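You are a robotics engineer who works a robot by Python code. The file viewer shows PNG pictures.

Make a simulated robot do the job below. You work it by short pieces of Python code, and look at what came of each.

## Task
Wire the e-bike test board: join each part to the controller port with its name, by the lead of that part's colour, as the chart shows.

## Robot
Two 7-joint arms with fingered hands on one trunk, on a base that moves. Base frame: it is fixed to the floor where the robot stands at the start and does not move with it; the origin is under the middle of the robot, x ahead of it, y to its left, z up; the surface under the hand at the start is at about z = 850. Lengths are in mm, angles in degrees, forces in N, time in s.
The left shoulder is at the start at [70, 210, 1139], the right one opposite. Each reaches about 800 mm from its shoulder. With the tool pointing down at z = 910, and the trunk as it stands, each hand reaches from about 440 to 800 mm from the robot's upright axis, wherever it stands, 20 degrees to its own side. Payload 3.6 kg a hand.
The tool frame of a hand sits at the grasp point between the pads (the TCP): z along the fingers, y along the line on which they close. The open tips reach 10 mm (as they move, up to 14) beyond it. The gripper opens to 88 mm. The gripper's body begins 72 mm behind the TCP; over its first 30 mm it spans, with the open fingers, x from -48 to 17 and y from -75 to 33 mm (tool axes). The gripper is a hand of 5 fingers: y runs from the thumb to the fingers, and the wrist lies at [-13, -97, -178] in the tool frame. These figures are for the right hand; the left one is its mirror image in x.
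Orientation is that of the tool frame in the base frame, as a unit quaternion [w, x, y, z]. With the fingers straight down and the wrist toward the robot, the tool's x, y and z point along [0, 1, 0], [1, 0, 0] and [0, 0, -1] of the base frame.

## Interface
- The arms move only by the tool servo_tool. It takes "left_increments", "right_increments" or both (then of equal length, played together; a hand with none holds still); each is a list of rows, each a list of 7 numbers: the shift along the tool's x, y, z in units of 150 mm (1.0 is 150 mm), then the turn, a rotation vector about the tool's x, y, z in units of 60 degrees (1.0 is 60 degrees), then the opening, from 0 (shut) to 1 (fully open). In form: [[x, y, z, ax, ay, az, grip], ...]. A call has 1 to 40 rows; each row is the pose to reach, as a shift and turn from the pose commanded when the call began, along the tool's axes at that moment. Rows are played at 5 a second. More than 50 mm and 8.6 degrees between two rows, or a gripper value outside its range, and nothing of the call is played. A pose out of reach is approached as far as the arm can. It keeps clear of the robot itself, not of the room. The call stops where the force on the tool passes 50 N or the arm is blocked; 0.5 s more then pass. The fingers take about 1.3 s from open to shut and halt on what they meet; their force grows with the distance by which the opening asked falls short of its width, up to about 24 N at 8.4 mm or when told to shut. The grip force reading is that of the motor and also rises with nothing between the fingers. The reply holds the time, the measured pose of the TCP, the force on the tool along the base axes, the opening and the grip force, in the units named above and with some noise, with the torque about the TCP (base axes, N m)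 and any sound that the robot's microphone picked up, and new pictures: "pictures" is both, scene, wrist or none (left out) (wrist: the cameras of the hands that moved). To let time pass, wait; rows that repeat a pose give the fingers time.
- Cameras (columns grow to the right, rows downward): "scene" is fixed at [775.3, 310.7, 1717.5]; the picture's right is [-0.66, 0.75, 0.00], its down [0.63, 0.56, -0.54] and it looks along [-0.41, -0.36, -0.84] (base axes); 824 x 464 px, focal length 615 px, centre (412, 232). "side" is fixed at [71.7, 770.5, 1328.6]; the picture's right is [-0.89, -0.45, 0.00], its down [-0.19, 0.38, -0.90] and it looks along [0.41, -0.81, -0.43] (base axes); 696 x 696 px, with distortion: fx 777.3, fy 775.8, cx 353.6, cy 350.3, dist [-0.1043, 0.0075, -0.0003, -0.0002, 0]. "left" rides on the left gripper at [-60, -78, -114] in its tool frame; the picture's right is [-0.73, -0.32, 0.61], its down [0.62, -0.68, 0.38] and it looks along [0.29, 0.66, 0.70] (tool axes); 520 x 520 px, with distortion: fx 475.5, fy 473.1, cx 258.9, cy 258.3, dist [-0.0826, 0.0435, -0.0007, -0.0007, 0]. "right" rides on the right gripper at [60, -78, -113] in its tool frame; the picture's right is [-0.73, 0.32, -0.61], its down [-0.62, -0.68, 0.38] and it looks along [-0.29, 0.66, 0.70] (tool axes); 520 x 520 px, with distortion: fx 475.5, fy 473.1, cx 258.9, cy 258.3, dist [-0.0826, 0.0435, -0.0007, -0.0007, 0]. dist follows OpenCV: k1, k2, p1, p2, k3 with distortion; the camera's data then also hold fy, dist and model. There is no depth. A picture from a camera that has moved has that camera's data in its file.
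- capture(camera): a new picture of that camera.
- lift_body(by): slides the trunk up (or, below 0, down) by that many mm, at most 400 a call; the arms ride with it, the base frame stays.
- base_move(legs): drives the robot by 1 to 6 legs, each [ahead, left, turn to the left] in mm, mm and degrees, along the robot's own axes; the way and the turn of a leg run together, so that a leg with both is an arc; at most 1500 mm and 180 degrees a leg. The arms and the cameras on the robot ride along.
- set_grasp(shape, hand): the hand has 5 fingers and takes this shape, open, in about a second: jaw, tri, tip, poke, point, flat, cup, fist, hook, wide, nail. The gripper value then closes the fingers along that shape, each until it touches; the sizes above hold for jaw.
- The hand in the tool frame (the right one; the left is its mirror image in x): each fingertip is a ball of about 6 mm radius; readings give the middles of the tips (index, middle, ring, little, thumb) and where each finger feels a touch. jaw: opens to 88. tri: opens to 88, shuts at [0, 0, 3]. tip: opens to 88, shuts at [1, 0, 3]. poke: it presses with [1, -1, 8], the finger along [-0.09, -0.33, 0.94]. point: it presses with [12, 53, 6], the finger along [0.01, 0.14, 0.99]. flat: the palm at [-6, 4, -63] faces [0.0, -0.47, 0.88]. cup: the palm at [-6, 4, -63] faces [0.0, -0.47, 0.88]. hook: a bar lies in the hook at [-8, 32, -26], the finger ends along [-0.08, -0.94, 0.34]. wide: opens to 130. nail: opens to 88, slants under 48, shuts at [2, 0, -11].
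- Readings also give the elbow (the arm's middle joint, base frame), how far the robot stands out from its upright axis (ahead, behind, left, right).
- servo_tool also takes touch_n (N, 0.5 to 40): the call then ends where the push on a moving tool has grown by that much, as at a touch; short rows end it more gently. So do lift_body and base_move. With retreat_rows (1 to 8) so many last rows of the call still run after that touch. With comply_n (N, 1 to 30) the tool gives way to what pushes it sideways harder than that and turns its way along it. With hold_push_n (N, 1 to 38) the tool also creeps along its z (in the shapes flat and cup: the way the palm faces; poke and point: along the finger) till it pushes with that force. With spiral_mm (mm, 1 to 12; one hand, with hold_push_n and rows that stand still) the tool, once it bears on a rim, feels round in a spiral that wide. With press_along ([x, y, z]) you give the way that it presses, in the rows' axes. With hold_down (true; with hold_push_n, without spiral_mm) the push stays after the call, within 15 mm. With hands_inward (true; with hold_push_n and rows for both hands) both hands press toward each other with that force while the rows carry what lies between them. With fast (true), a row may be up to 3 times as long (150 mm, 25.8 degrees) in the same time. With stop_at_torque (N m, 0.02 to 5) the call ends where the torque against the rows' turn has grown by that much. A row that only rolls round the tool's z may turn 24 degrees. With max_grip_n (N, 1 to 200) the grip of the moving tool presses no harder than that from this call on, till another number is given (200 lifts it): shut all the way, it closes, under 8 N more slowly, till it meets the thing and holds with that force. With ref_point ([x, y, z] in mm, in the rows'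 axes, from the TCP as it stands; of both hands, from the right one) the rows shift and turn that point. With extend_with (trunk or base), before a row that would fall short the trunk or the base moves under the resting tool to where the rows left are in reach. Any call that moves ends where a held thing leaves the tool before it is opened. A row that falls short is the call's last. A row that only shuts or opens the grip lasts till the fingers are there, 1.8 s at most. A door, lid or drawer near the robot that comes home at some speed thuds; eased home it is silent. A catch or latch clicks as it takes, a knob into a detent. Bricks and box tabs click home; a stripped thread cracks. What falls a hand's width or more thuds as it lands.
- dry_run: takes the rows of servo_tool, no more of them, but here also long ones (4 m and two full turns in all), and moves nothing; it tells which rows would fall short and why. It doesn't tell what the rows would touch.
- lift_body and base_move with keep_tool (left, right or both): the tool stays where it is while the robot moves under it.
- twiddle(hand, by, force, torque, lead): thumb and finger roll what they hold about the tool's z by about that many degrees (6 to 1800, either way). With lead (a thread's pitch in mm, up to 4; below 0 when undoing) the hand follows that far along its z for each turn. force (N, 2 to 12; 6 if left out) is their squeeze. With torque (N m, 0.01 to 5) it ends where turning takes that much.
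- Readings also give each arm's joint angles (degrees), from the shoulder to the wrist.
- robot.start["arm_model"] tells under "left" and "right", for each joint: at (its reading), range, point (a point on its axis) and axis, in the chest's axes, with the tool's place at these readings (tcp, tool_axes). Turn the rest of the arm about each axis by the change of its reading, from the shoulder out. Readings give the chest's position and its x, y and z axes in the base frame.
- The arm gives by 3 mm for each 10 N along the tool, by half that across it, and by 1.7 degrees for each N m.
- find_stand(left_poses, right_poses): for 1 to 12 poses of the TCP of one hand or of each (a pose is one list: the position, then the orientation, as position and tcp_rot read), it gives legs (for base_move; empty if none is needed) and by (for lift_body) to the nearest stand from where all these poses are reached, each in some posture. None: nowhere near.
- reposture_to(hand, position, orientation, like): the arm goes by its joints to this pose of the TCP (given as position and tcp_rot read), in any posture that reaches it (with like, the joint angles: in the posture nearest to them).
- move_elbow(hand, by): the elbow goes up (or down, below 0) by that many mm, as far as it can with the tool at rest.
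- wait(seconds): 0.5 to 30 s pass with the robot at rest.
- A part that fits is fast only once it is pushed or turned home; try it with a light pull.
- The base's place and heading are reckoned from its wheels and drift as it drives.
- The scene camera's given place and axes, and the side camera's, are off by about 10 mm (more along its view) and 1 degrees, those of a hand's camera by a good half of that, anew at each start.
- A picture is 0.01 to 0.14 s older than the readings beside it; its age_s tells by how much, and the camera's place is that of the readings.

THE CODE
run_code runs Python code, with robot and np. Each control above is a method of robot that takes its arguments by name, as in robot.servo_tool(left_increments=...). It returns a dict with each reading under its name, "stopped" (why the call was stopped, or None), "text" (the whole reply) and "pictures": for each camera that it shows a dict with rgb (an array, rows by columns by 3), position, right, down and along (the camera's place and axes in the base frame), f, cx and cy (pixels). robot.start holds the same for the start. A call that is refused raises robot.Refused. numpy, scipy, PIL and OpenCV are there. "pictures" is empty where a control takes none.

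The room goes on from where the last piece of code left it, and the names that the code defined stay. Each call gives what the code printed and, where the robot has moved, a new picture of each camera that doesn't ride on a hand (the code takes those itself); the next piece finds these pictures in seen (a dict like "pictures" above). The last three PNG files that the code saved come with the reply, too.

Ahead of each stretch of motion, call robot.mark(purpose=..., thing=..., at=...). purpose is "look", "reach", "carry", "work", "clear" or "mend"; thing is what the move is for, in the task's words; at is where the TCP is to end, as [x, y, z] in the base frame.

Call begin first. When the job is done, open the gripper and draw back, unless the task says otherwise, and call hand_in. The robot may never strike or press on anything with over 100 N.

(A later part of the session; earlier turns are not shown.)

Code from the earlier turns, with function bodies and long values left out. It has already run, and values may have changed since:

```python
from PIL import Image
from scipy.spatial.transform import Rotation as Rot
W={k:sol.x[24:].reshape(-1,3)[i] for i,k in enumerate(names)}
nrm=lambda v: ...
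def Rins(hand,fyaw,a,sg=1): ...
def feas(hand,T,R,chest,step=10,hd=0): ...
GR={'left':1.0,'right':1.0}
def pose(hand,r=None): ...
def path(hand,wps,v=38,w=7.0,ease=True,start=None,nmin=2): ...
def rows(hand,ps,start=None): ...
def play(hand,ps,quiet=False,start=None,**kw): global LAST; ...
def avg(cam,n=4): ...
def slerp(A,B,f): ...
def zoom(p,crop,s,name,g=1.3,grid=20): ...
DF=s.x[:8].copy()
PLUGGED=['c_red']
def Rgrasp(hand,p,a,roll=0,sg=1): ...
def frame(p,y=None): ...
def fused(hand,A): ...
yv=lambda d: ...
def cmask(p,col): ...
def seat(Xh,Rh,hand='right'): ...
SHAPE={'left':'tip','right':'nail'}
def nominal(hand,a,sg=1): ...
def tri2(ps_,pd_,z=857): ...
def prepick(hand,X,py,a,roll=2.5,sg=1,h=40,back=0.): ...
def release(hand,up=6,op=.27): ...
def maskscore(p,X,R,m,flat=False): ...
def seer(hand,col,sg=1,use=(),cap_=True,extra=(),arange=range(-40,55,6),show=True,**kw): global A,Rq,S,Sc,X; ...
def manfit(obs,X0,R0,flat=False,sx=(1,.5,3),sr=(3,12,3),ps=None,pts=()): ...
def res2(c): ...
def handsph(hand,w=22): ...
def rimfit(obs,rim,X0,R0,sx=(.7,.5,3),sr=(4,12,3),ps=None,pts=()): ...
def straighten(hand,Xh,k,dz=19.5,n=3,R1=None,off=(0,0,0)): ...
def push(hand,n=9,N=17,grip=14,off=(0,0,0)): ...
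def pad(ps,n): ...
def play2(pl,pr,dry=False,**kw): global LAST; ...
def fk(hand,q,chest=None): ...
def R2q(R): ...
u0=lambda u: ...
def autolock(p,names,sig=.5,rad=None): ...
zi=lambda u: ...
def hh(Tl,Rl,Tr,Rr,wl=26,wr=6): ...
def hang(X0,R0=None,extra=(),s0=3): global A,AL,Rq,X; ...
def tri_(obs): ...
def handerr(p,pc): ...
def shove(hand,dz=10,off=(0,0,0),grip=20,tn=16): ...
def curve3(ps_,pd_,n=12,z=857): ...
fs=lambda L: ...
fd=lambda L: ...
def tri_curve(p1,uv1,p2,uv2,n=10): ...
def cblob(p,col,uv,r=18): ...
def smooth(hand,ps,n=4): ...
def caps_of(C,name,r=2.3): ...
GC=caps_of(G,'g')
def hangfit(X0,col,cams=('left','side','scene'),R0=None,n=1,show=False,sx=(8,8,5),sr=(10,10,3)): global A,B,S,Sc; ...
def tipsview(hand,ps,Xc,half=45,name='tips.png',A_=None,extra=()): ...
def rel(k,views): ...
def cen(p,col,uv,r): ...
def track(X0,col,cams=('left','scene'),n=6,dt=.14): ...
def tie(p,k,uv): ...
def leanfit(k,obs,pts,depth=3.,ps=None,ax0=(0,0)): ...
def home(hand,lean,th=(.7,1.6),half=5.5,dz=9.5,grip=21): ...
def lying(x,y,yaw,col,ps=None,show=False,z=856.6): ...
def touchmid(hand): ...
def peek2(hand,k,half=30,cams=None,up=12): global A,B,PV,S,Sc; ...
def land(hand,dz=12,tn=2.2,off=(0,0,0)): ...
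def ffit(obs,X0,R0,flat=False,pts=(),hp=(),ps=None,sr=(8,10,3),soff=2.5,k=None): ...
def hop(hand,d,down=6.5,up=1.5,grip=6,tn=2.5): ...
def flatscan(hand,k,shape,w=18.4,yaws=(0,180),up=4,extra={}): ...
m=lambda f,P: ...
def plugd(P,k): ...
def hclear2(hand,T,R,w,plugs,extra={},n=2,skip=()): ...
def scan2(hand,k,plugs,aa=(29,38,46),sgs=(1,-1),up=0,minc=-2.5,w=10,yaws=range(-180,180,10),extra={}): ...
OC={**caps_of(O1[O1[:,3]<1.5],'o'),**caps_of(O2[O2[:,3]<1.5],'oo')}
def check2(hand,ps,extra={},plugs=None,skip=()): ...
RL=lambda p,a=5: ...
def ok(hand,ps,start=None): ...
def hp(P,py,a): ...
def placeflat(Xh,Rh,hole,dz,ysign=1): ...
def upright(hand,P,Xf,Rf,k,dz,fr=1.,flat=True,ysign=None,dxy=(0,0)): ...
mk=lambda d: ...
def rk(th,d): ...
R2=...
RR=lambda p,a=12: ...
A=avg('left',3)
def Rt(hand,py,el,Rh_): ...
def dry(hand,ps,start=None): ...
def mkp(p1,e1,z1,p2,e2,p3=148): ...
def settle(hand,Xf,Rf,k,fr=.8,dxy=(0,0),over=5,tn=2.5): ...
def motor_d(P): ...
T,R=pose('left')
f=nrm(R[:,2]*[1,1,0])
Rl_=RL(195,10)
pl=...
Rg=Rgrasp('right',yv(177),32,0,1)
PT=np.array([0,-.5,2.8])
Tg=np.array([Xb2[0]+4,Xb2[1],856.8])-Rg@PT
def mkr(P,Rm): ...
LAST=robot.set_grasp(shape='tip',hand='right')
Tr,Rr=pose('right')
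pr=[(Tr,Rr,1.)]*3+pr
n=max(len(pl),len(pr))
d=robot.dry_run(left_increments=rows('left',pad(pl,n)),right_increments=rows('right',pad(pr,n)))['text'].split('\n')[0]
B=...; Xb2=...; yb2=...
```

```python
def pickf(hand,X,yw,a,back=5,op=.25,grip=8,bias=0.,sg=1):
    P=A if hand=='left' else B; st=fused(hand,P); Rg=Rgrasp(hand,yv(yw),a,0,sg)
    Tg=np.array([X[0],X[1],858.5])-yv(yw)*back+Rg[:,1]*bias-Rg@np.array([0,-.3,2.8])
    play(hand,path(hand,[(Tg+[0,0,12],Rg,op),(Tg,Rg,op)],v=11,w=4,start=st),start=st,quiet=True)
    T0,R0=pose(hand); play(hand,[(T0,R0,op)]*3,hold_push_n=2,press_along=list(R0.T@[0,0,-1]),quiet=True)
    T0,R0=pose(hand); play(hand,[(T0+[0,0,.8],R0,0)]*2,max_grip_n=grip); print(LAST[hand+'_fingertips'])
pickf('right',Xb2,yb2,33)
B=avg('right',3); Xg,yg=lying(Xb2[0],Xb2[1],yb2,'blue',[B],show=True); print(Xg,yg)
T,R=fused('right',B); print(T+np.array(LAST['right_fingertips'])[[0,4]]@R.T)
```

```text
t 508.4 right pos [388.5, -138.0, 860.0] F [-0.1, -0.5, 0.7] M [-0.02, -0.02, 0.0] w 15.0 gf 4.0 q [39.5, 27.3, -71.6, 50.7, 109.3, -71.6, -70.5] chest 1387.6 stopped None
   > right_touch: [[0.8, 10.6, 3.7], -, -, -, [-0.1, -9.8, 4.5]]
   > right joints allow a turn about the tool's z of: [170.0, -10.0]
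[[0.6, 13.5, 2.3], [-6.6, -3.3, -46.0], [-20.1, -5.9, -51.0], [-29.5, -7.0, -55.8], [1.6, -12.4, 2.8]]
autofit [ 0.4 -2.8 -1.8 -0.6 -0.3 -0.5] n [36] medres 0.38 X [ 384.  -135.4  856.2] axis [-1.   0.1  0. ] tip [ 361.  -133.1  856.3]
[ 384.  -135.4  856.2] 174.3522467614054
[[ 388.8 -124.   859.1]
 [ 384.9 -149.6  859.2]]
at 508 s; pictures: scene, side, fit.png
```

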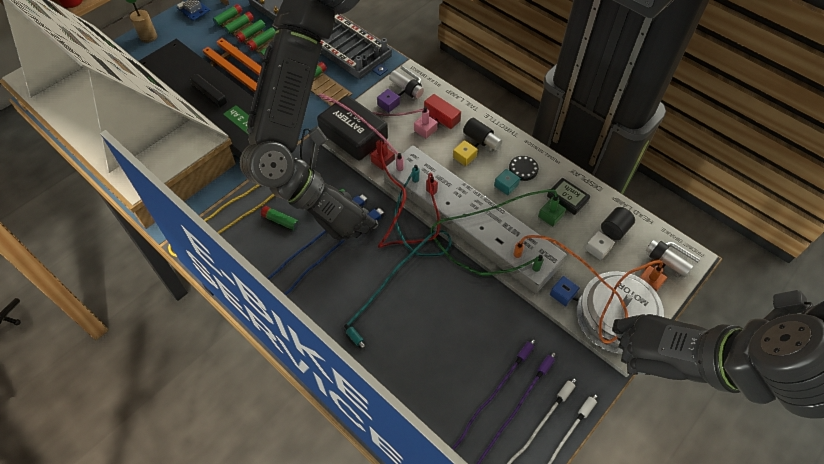

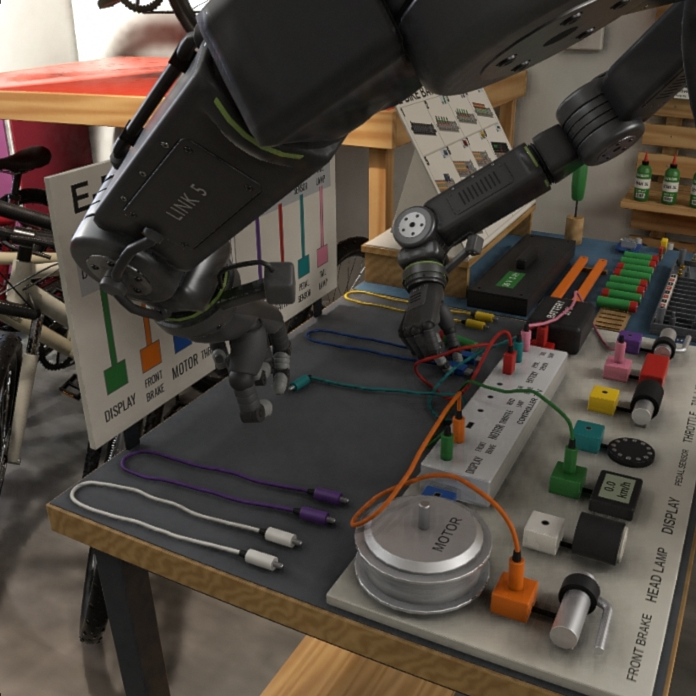

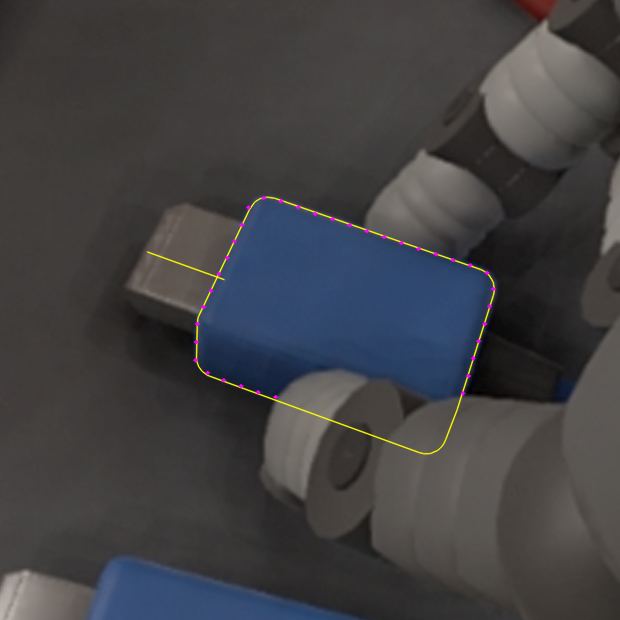

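```python
T,R=fused('right',B); tp=np.array(LAST['right_fingertips'])[[0,4]].mean(0); p=R.T@yv(yg); Rh=frame(p,R.T@yv(yg-90)); Xh=tp+p*3.0+R.T@[0,0,-1.5]; seat(Xh,Rh)
Ti,Ri=placeflat(Xh,Rh,W['c_blue'],7); print(Ti,hclear2('right',Ti-[0,0,16],Ri,14,PLUGGED,{},3,('c_blue',)))
def mkc(f1,f2,dy=0): return smooth('right',path('right',[(T+[8,0,55],R,0),((400,-40,985),slerp(R,Ri,f1),0),((335,55,995),slerp(R,Ri,f2),0),(Ti+[8,0,40],Ri,0),(Ti,Ri,0)],v=26,w=6.5),3)
for f1,f2 in((.3,.85),(.45,.9),(.2,.7),(.6,1)):
    ps=mkc(f1,f2); print(f1,f2,len(ps),dry('right',ps))
ps=mkc(.3,.85); check2('right',ps,{**OC,**caps_of(R2[1:11],'r2_')},skip=('mat',))
```

```text
a 33.1 tips along pin [-3.7 -2.3] plug axis beyond tips [1.4 1.6]
[291.4  63.7 931.9] [(6.8, 'in_c_orange', 2), (10.2, 'ctl', 12), (33.3, 'p_teal', 75)]
0.3 0.85 22 every row is in reach
0.45 0.9 22 every row is in reach
0.2 0.7 23 every row is in reach
0.6 1 23 every row is in reach
right 22 margin [22, 23, 23, 26, 32, 34, 37, 42, 40, 34, 30, 26, 24, 22, 21, 21, 23, 26, 30, 33, 35, 35]
  clear [((10.9, 'in_c_orange', 1), 21), ((11.7, 'in_c_orange', 2), 20), ((14.2, 'in_c_orange', 2), 19), ((21.0, 'o0', 3), 18)]
at 508 s; pictures: scene, side
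```

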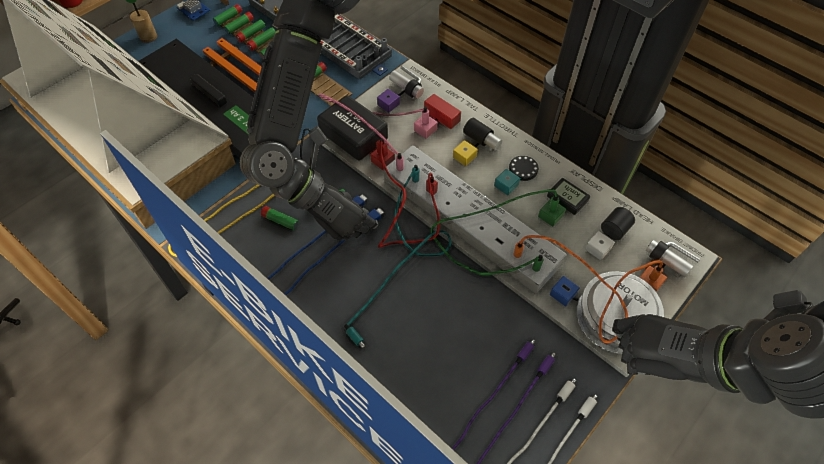

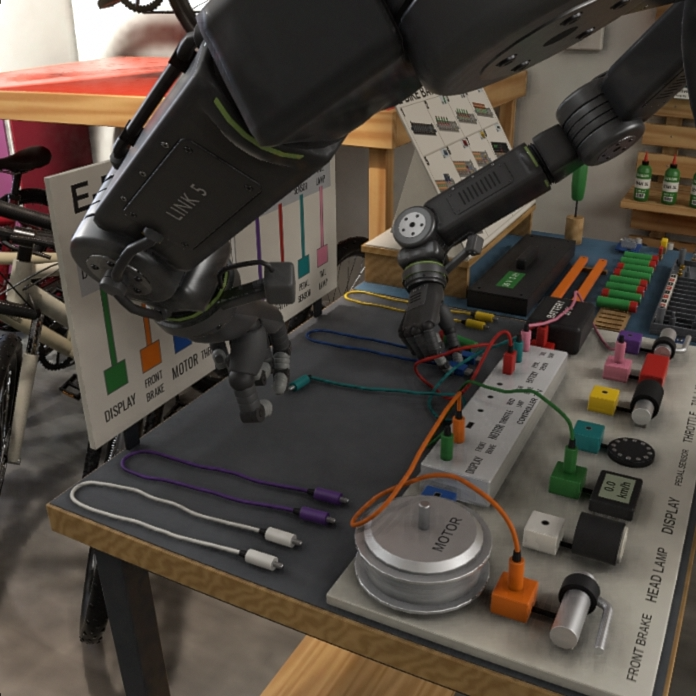

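```python
import inspect
Sc=avg('scene',4); S=avg('side',4); B=avg('right',2)
Image.fromarray(Sc['rgb'].astype(np.uint8)).resize((1648,928),Image.BICUBIC).save('a.png')
Image.fromarray(S['rgb'].astype(np.uint8)).resize((1044,1044),Image.BICUBIC).save('b.png')
Image.fromarray(B['rgb'].astype(np.uint8)).resize((780,780),Image.BICUBIC).save('c.png')
```

```text
at 508 s; pictures: a.png, b.png, c.png
```

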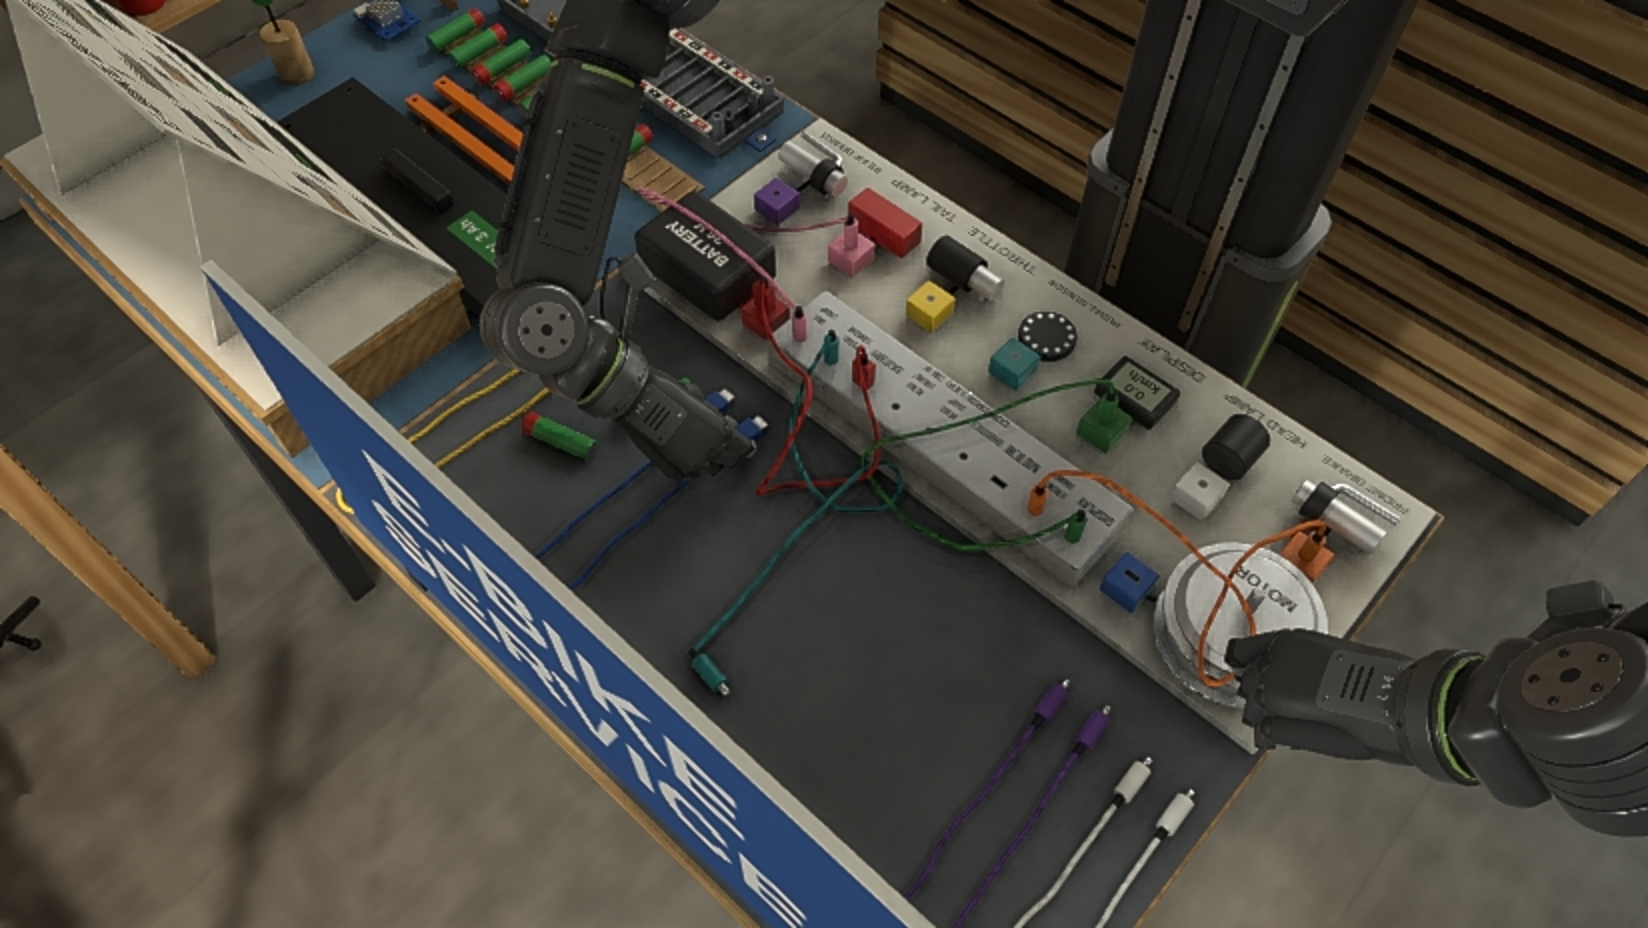

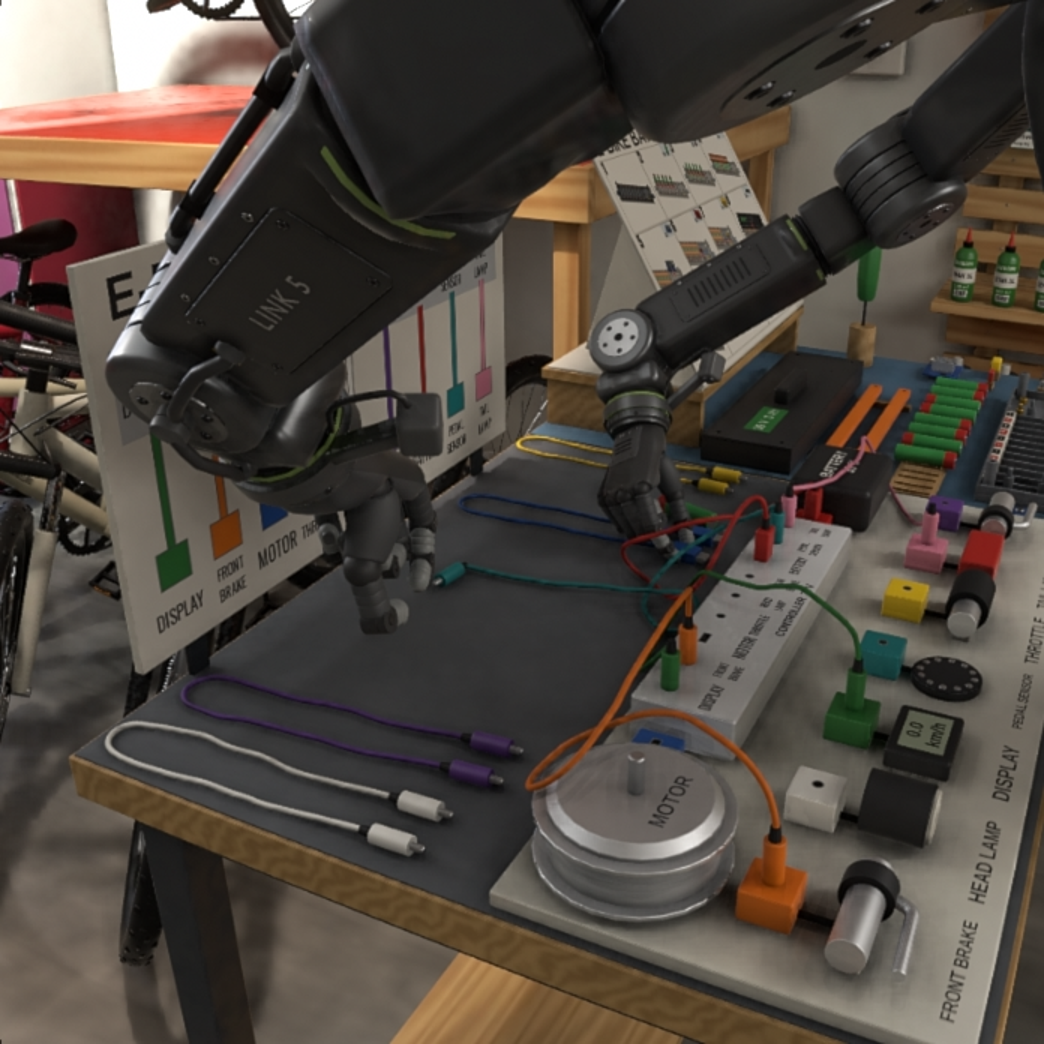

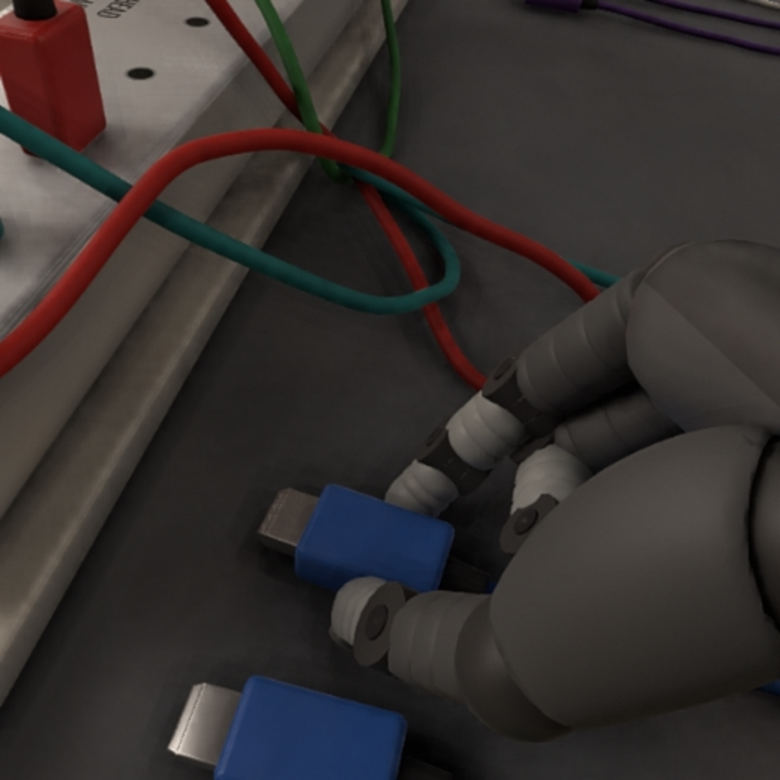

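```python
if ok('right',ps):
    robot.mark(purpose='carry',thing='blue lead plug to the MOTOR port',at=[float(v) for v in Ti])
    play('right',ps,max_grip_n=10); print(LAST['right_fingertips'])
    mp=peek2('right','c_blue',half=38,up=22)
```

```text
every row is in reach
t 513.2 right pos [291.9, 63.1, 934.5] F [-0.5, 0.0, 0.6] M [-0.03, 0.02, -0.01] w 15.4 gf 4.6 q [7.3, 26.0, -83.8, 109.0, -48.8, -44.0, 2.7] chest 1385.5 stopped None
   > right_touch: [[0.3, 8.8, 2.8], -, -, -, [1.3, -9.3, 1.3]]
   > right joints allow a turn about the tool's z of: [110.0, -110.0]
[[1.4, 12.6, 3.3], [-6.8, -2.5, -48.3], [-21.2, -3.8, -53.5], [-29.8, -4.8, -58.3], [1.3, -13.1, 1.5]]
right c_blue [138. 248.] right c_orange [260.  42.] side c_white [1105.  211.] side c_yellow [1015.  335.] side c_blue [918. 468.] side c_orange [815. 610.] scene c_yellow [1296.  239.] scene c_blue [1527.  408.] scene c_orange [1765.  582.]
at 513 s; pictures: scene, side, peek.png
```

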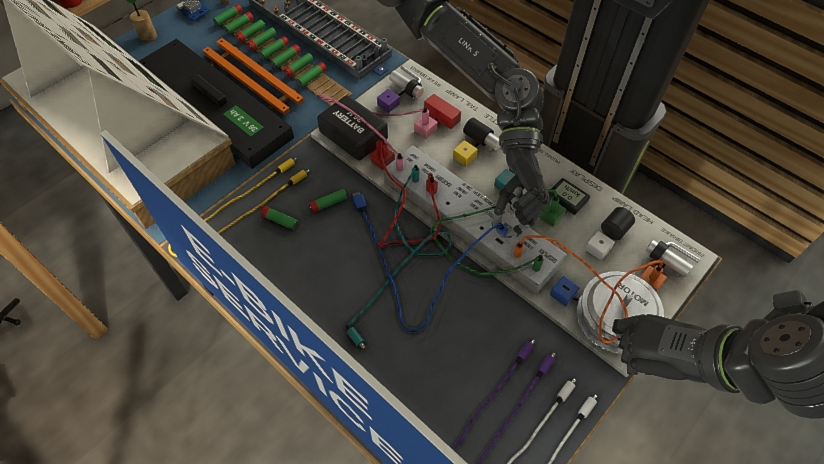

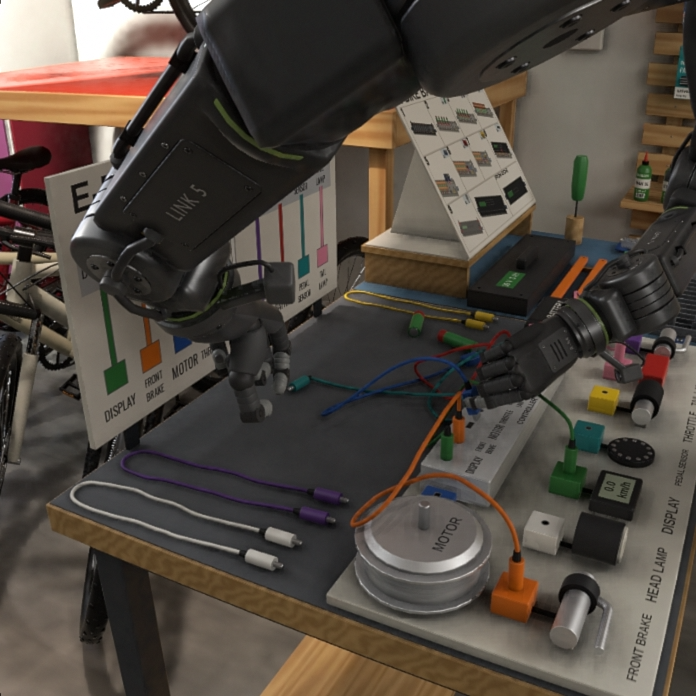

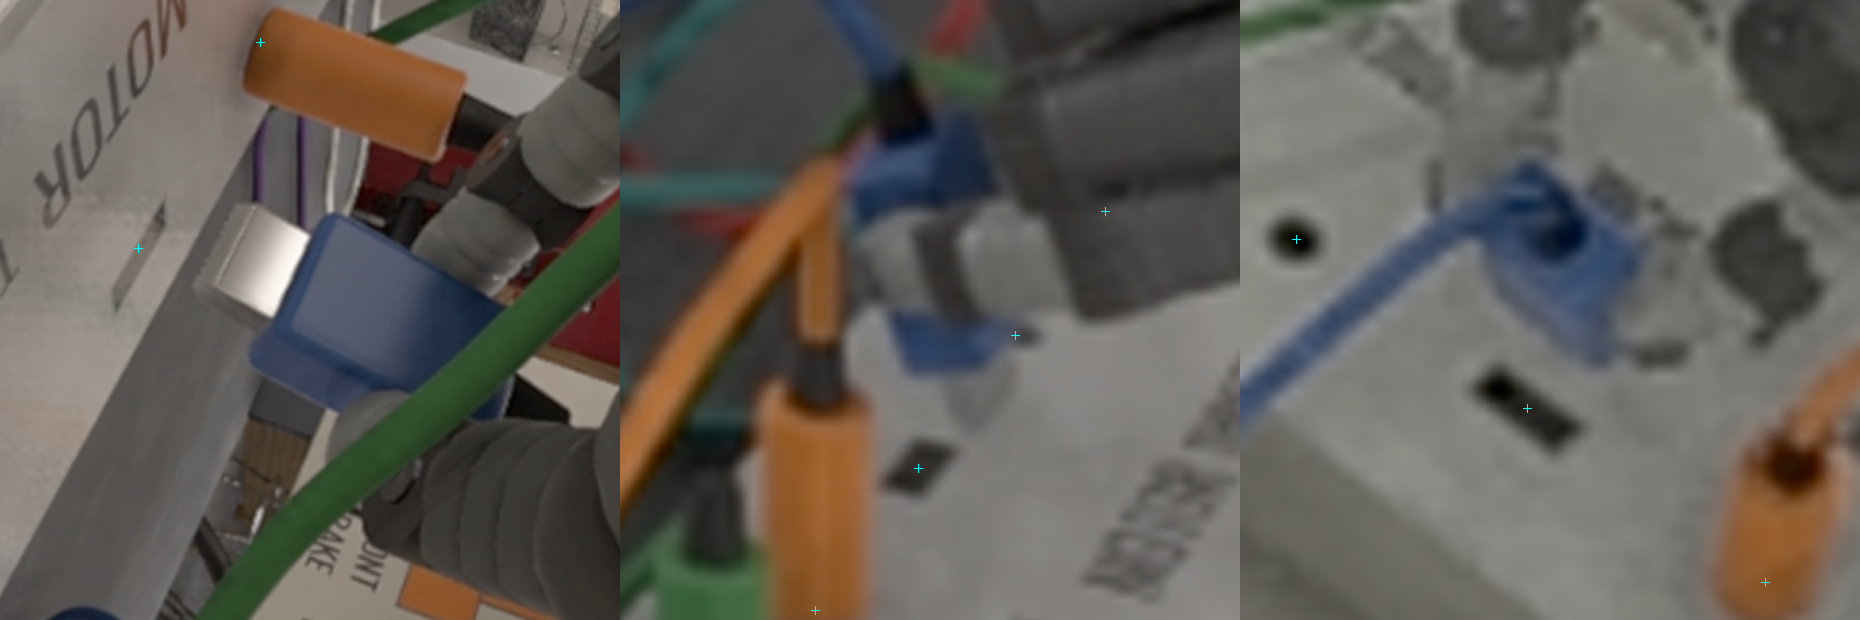

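```python
T,R=fused('right',B); Xw=T+R@Xh; Rw=R@Rh
Rw2=Rot.from_rotvec([0,np.radians(20),0]).as_matrix()@Rw
obs=[(B,'b',[mp[0](*u) for u in [(345,217),(400,246),(450,273),(490,298),(251,356),(280,382),(320,405)]]),
     (B,'p',[mp[0](*u) for u in [(250,204),(275,215),(300,228),(225,220),(205,255),(194,288),(215,312),(245,326)]]),
     (S,'b',[mp[1](*u) for u in [(890,322),(902,365),(930,375),(965,114),(990,170),(850,187),(1003,342)]]),
     (S,'p',[mp[1](*u) for u in [(950,400),(972,430),(1003,415),(1015,378)]]),
     (Sc,'b',[mp[2](*u) for u in [(1530,162),(1582,196),(1642,255),(1600,366),(1540,322),(1492,265)]])]
hp=[(B,mp[0](139,256),W['c_blue'],1.)]
Xf,Rf,off=ffit(obs,Xw,Rw2,True,(),hp,[B,S,Sc],sr=(8,20,6),k='c_blue'); print(Rf.round(2))
```

```text
ffit [-0.6  0.7 -1.2  0.7  0.5 -4.1 -1.2  0.2 -0.1] res [-1.1 -0.1  0.5 -0.8 -3.3 -0.7  0.1 -0.4  0.4  0.9  0.3  1.1 -0.1  1.2  0.1 -0.1  0.3 -0.9 -1.2  0.3 -0.9 -1.1  0.9 -0.3  1.1 -0.  -0.1 -0.6 -1.2 -0.2 -1.4 -2.1 -0.2
 -0.2] axis [-0.3 -0.  -0.9]
   ball-hole [-8.7 -0.  10. ] centre [-0.5  0.3 31.6]
[[-0.9 -0.1 -0.3]
 [-0.1  1.  -0. ]
 [ 0.3  0.  -0.9]]
at 513 s; pictures: fit.png
```

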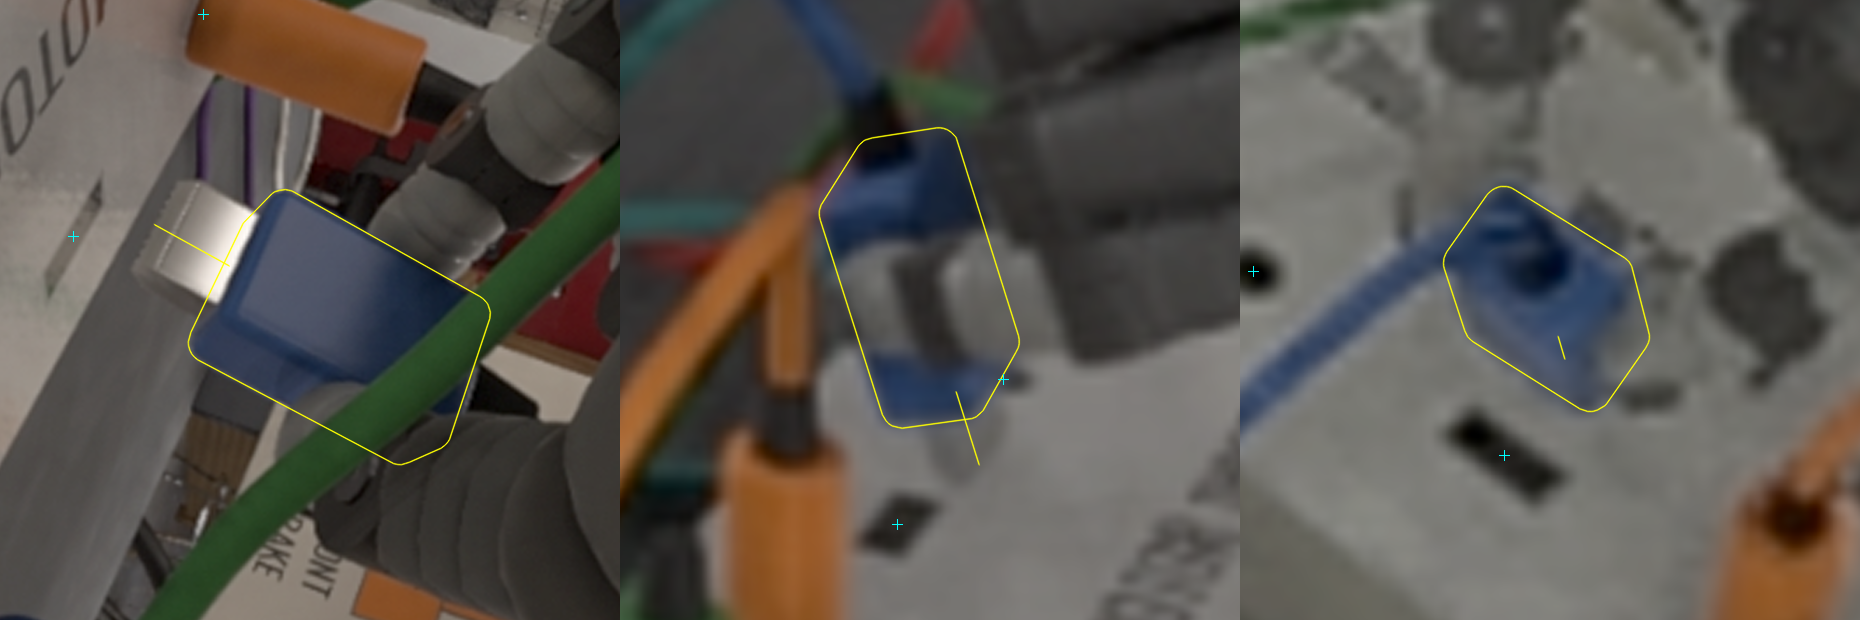

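```python
np.set_printoptions(precision=2,suppress=True,linewidth=170)
def uprightf(hand,P,Xf,Rf,k,dz,keep,dxy=(0,0)):
    """flat plug: square in yaw and roll, 'keep' degrees of lean left about y"""
    T,R=fused(hand,P); tip=Xf+(DF[6]-2.3)*Rf[:,2]; ys=np.sign(Rf[1,1])
    Rd=Rot.from_rotvec([0,np.radians(keep),0]).as_matrix()@frame(np.array([0,0,-1.]),np.array([0,ys,0])); dR=Rd@Rf.T
    return W[k]+[dxy[0],dxy[1],dz+2.3]+dR@(T-tip),dR@R,(T,R)
print(Rf)
for keep in (20,15,10,5,0):
    Tn,Rn,st=uprightf('right',B,Xf,Rf,'c_blue',-9,keep)
    print(keep,Tn,np.degrees(np.arcsin(-Rn[2,2])).round(),hclear2('right',Tn,Rn,15,PLUGGED,{},3,('c_blue',)),feas('right',Tn,Rn,LAST['chest position'],15)[0])
```

```text
[[-0.93 -0.07 -0.35]
 [-0.07  1.   -0.02]
 [ 0.35  0.01 -0.94]]
20 [298.98  63.22 915.82] 33.0 [(2.1, 'in_c_orange', 3), (10.2, 'ctl', 0), (32.8, 'p_teal', 75)] 40.50654629257127
15 [296.69  63.22 916.12] 28.0 [(3.0, 'in_c_orange', 3), (10.7, 'ctl', 12), (21.5, 'p_teal', 75)] 42.68138591112856
10 [294.39  63.22 916.22] 23.0 [(4.1, 'in_c_orange', 3), (10.9, 'p_teal', 75), (11.0, 'ctl', 12)] 33.39024794837144
5 [292.09  63.22 916.12] 18.0 [(2.8, 'p_teal', 75), (5.6, 'in_c_orange', 3), (11.0, 'ctl', 12)] 20.067662001162148
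0 [289.81  63.22 915.82] 13.0 [(0.4, 'p_teal', 74), (4.2, 'board', 79), (6.6, 'in_c_orange', 2)] 6.7432084268550625
at 513 s; pictures: none, as the robot has not moved
```

```python
Tn,Rn,st=uprightf('right',B,Xf,Rf,'c_blue',0,12)
Xh,Rh=st[1].T@(Xf-st[0]),st[1].T@Rf
ps=[(st[0]+(Tn+[0,0,5]-st[0])*.35,slerp(st[1],Rn,.35),0),(st[0]+(Tn+[0,0,5]-st[0])*.8,slerp(st[1],Rn,.8),0),(Tn+[0,0,4],Rn,0),(Tn+[0,0,1.5],Rn,0),(Tn+[0,0,-1],Rn,0),(Tn+[0,0,-3.5],Rn,0)]
robot.mark(purpose='carry',thing='blue plug into the MOTOR port',at=[float(v) for v in Tn+[0,0,-9]])
play('right',ps,start=st,touch_n=2.5,max_grip_n=10); print('from level',(pose('right')[0]-Tn).round(1),LAST['right_fingertips'])
mp=peek2('right','c_blue',half=30,up=14)
```

```text
t 515.2 right pos [294.7, 64.5, 922.4] F [0.2, -0.5, 0.2] M [-0.03, 0.02, 0.01] w 14.0 gf 5.8 q [3.6, 22.4, -83.4, 100.5, -68.3, -45.8, 13.4] chest 1385.5 stopped stopped in row 6 (right hand): the force on the tool changed by as much as was asked; the commanded pose now lies on the row's line, as far along as the tool got
   > right_touch: [[0.0, 9.6, 2.3], -, -, -, [0.0, -8.1, 3.6]]
   > right joints allow a turn about the tool's z of: [80.0, -70.0]
   > stopped in row 6 (right hand): the force on the tool changed by as much as was asked; the commanded pose now lies on the row's line, as far along as the tool got
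from level [-0.6  1.3 -2.8] [[0.0, 13.2, 3.7], [-6.8, -2.5, -48.3], [-21.2, -3.8, -53.5], [-31.3, -4.5, -59.2], [-0.2, -12.4, 3.3]]
right c_blue [175. 251.] side c_white [1157.  111.] side c_yellow [1043.  269.] side c_blue [921. 437.] side c_orange [789. 617.] scene c_blue [1531.  388.] scene c_orange [1834.  609.]
at 515 s; pictures: scene, side, peek.png
```

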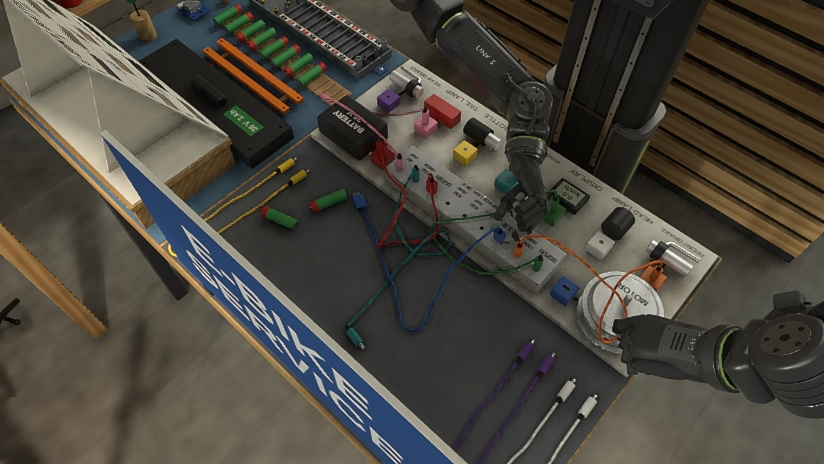

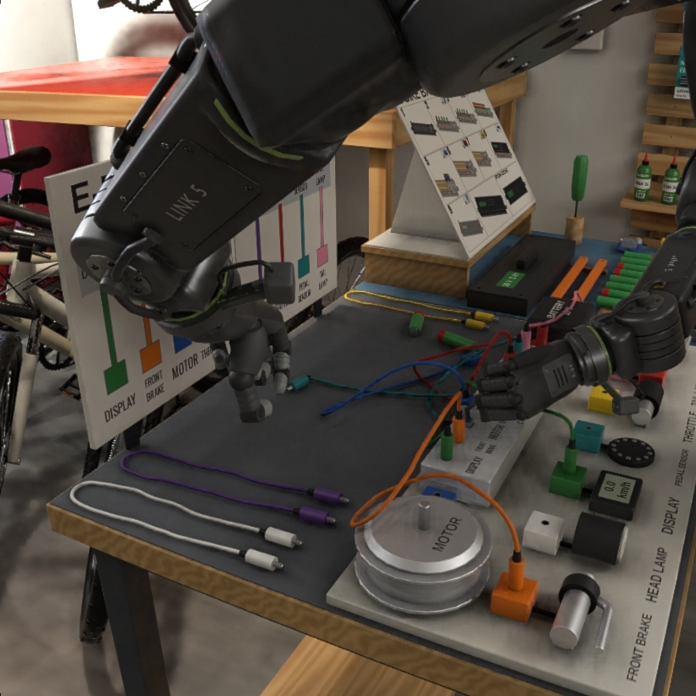

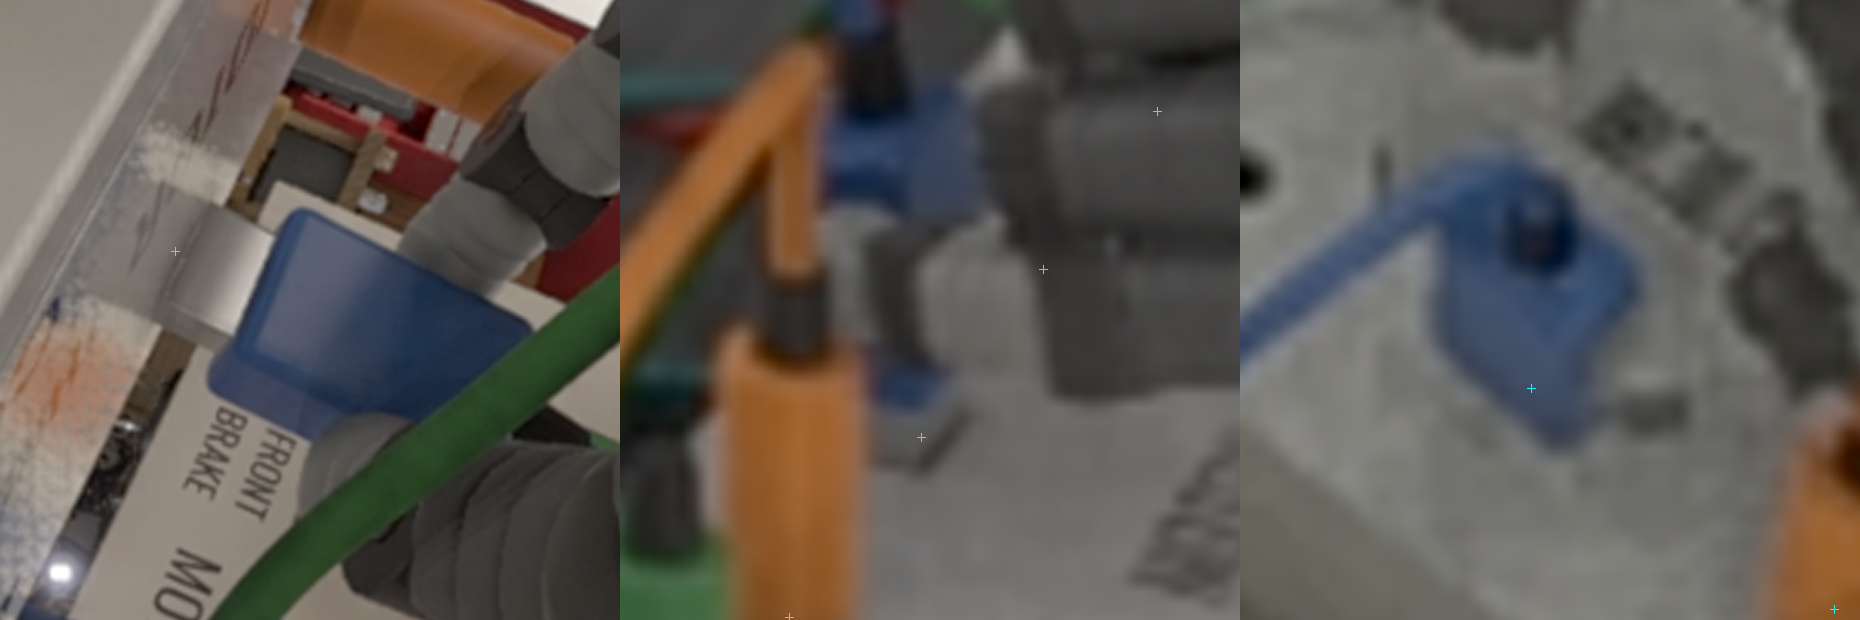

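```python
T,R=fused('right',B); Xw=T+R@Xh; Rw=R@Rh
obs=[(B,'b',[mp[0](*u) for u in [(312,211),(350,232),(400,257),(480,297),(526,323),(208,380),(240,412),(300,442)]]),
     (B,'p',[mp[0](*u) for u in [(228,207),(255,222),(275,235),(165,322),(190,338),(212,352)]]),
     (S,'b',[mp[1](*u) for u in [(968,95),(983,160),(880,408),(922,405)]]),
     (Sc,'b',[mp[2](*u) for u in [(1436,330),(1485,390),(1560,452),(1640,275),(1600,222),(1440,255)]])]
Xf,Rf,off=ffit(obs,Xw,Rw,True,(),(),[B,S,Sc],sr=(8,12,6),k='c_blue'); print(Rf.round(2))
```

```text
ffit [ 0.4 -0.6  0.9 -0.7 -2.7  2.7 -0.1  1.1 -1.1] res [-0.4 -1.8 -0.8  0.8  0.4  0.2  0.3 -0.4  1.   0.9  0.  -0.6  0.4  1.3 -0.1  1.8  0.2 -0.5 -0.6 -0.1  0.5 -1.2 -1.1 -1.1] axis [-0.16  0.02 -0.99]
   ball-hole [ 0.3  1.1 -1.6] centre [ 4.1  0.8 21.1]
[[-0.99  0.05 -0.16]
 [ 0.04  1.    0.02]
 [ 0.16  0.01 -0.99]]
at 515 s; pictures: fit.png
```

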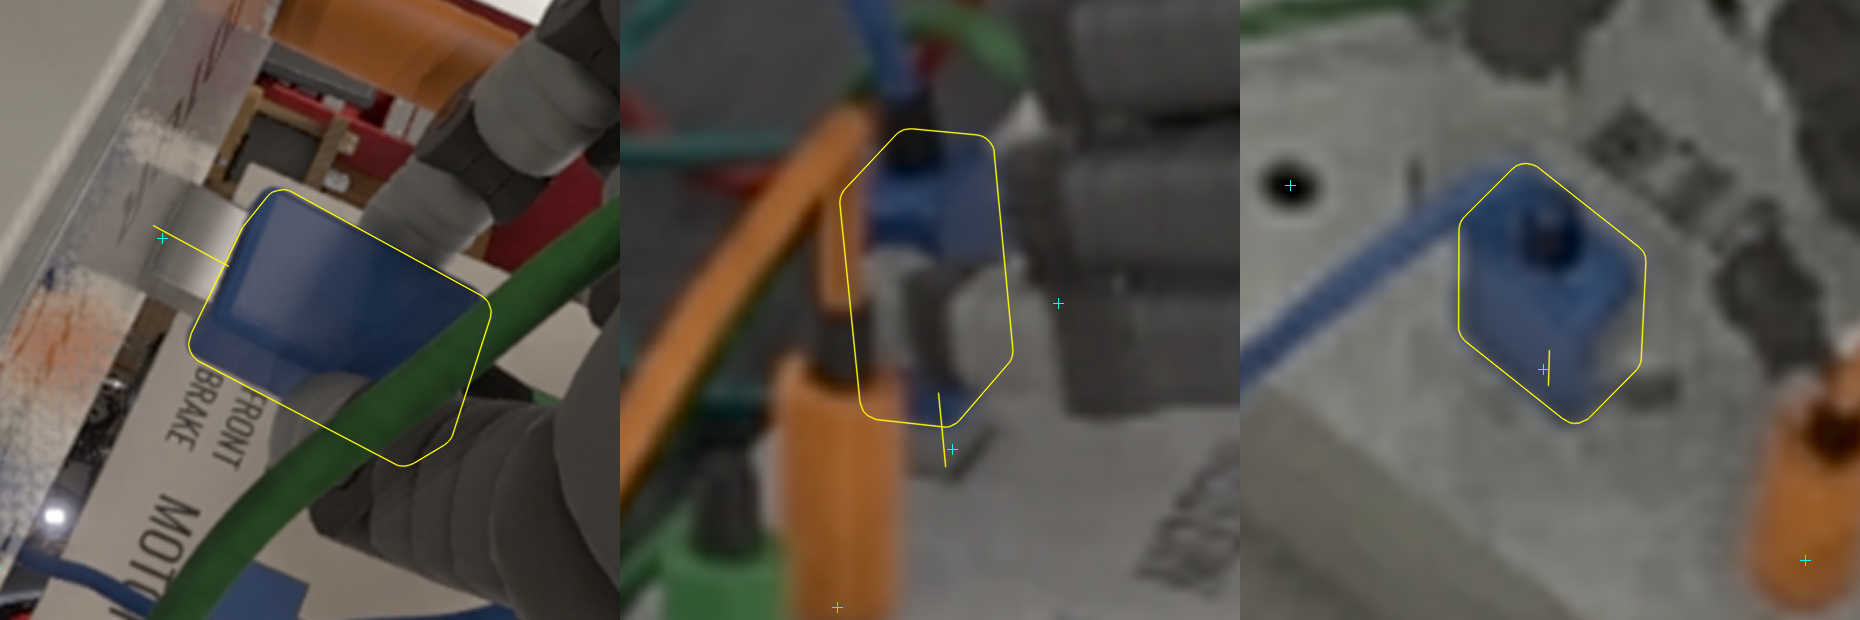

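```python
T,R=fused('right',B); T1=T+[-4.3,-.8,-.2]
robot.mark(purpose='work',thing='press blue plug into the MOTOR port',at=[float(v) for v in T1+[0,0,-8]])
play('right',[(T+(T1-T)*.5,R,0),(T1,R,0),(T1+[0,-.3,-2.5],R,0),(T1+[0,-.6,-5.5],R,0)],start=(T,R),max_grip_n=12,touch_n=7); print(LAST['right_fingertips'])
mp=peek2('right','c_blue',half=30,up=14)
```

```text
t 516.9 right pos [290.2, 63.2, 919.2] F [-0.1, 0.5, 2.8] M [0.02, 0.05, -0.02] w 14.2 gf 12.1 q [3.0, 22.5, -83.6, 100.1, -69.5, -45.8, 14.3] chest 1385.4 stopped stopped in row 4 (right hand): the force on the tool changed by as much as was asked; the commanded pose now lies on the row's line, as far along as the tool got
   > right_touch: [[0.4, 10.8, 3.0], -, -, -, [0.0, -7.7, 1.6]]
   > right joints allow a turn about the tool's z of: [80.0, -70.0]
   > stopped in row 4 (right hand): the force on the tool changed by as much as was asked; the commanded pose now lies on the row's line, as far along as the tool got
[[1.1, 12.6, 2.8], [-6.2, -2.3, -49.5], [-21.4, -3.9, -54.5], [-31.3, -4.5, -59.2], [-0.9, -12.1, 2.2]]
right c_blue [175. 251.] side c_white [1157.  111.] side c_yellow [1043.  269.] side c_blue [921. 437.] side c_orange [789. 617.] scene c_blue [1531.  388.] scene c_orange [1834.  609.]
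at 517 s; pictures: scene, side, peek.png
```

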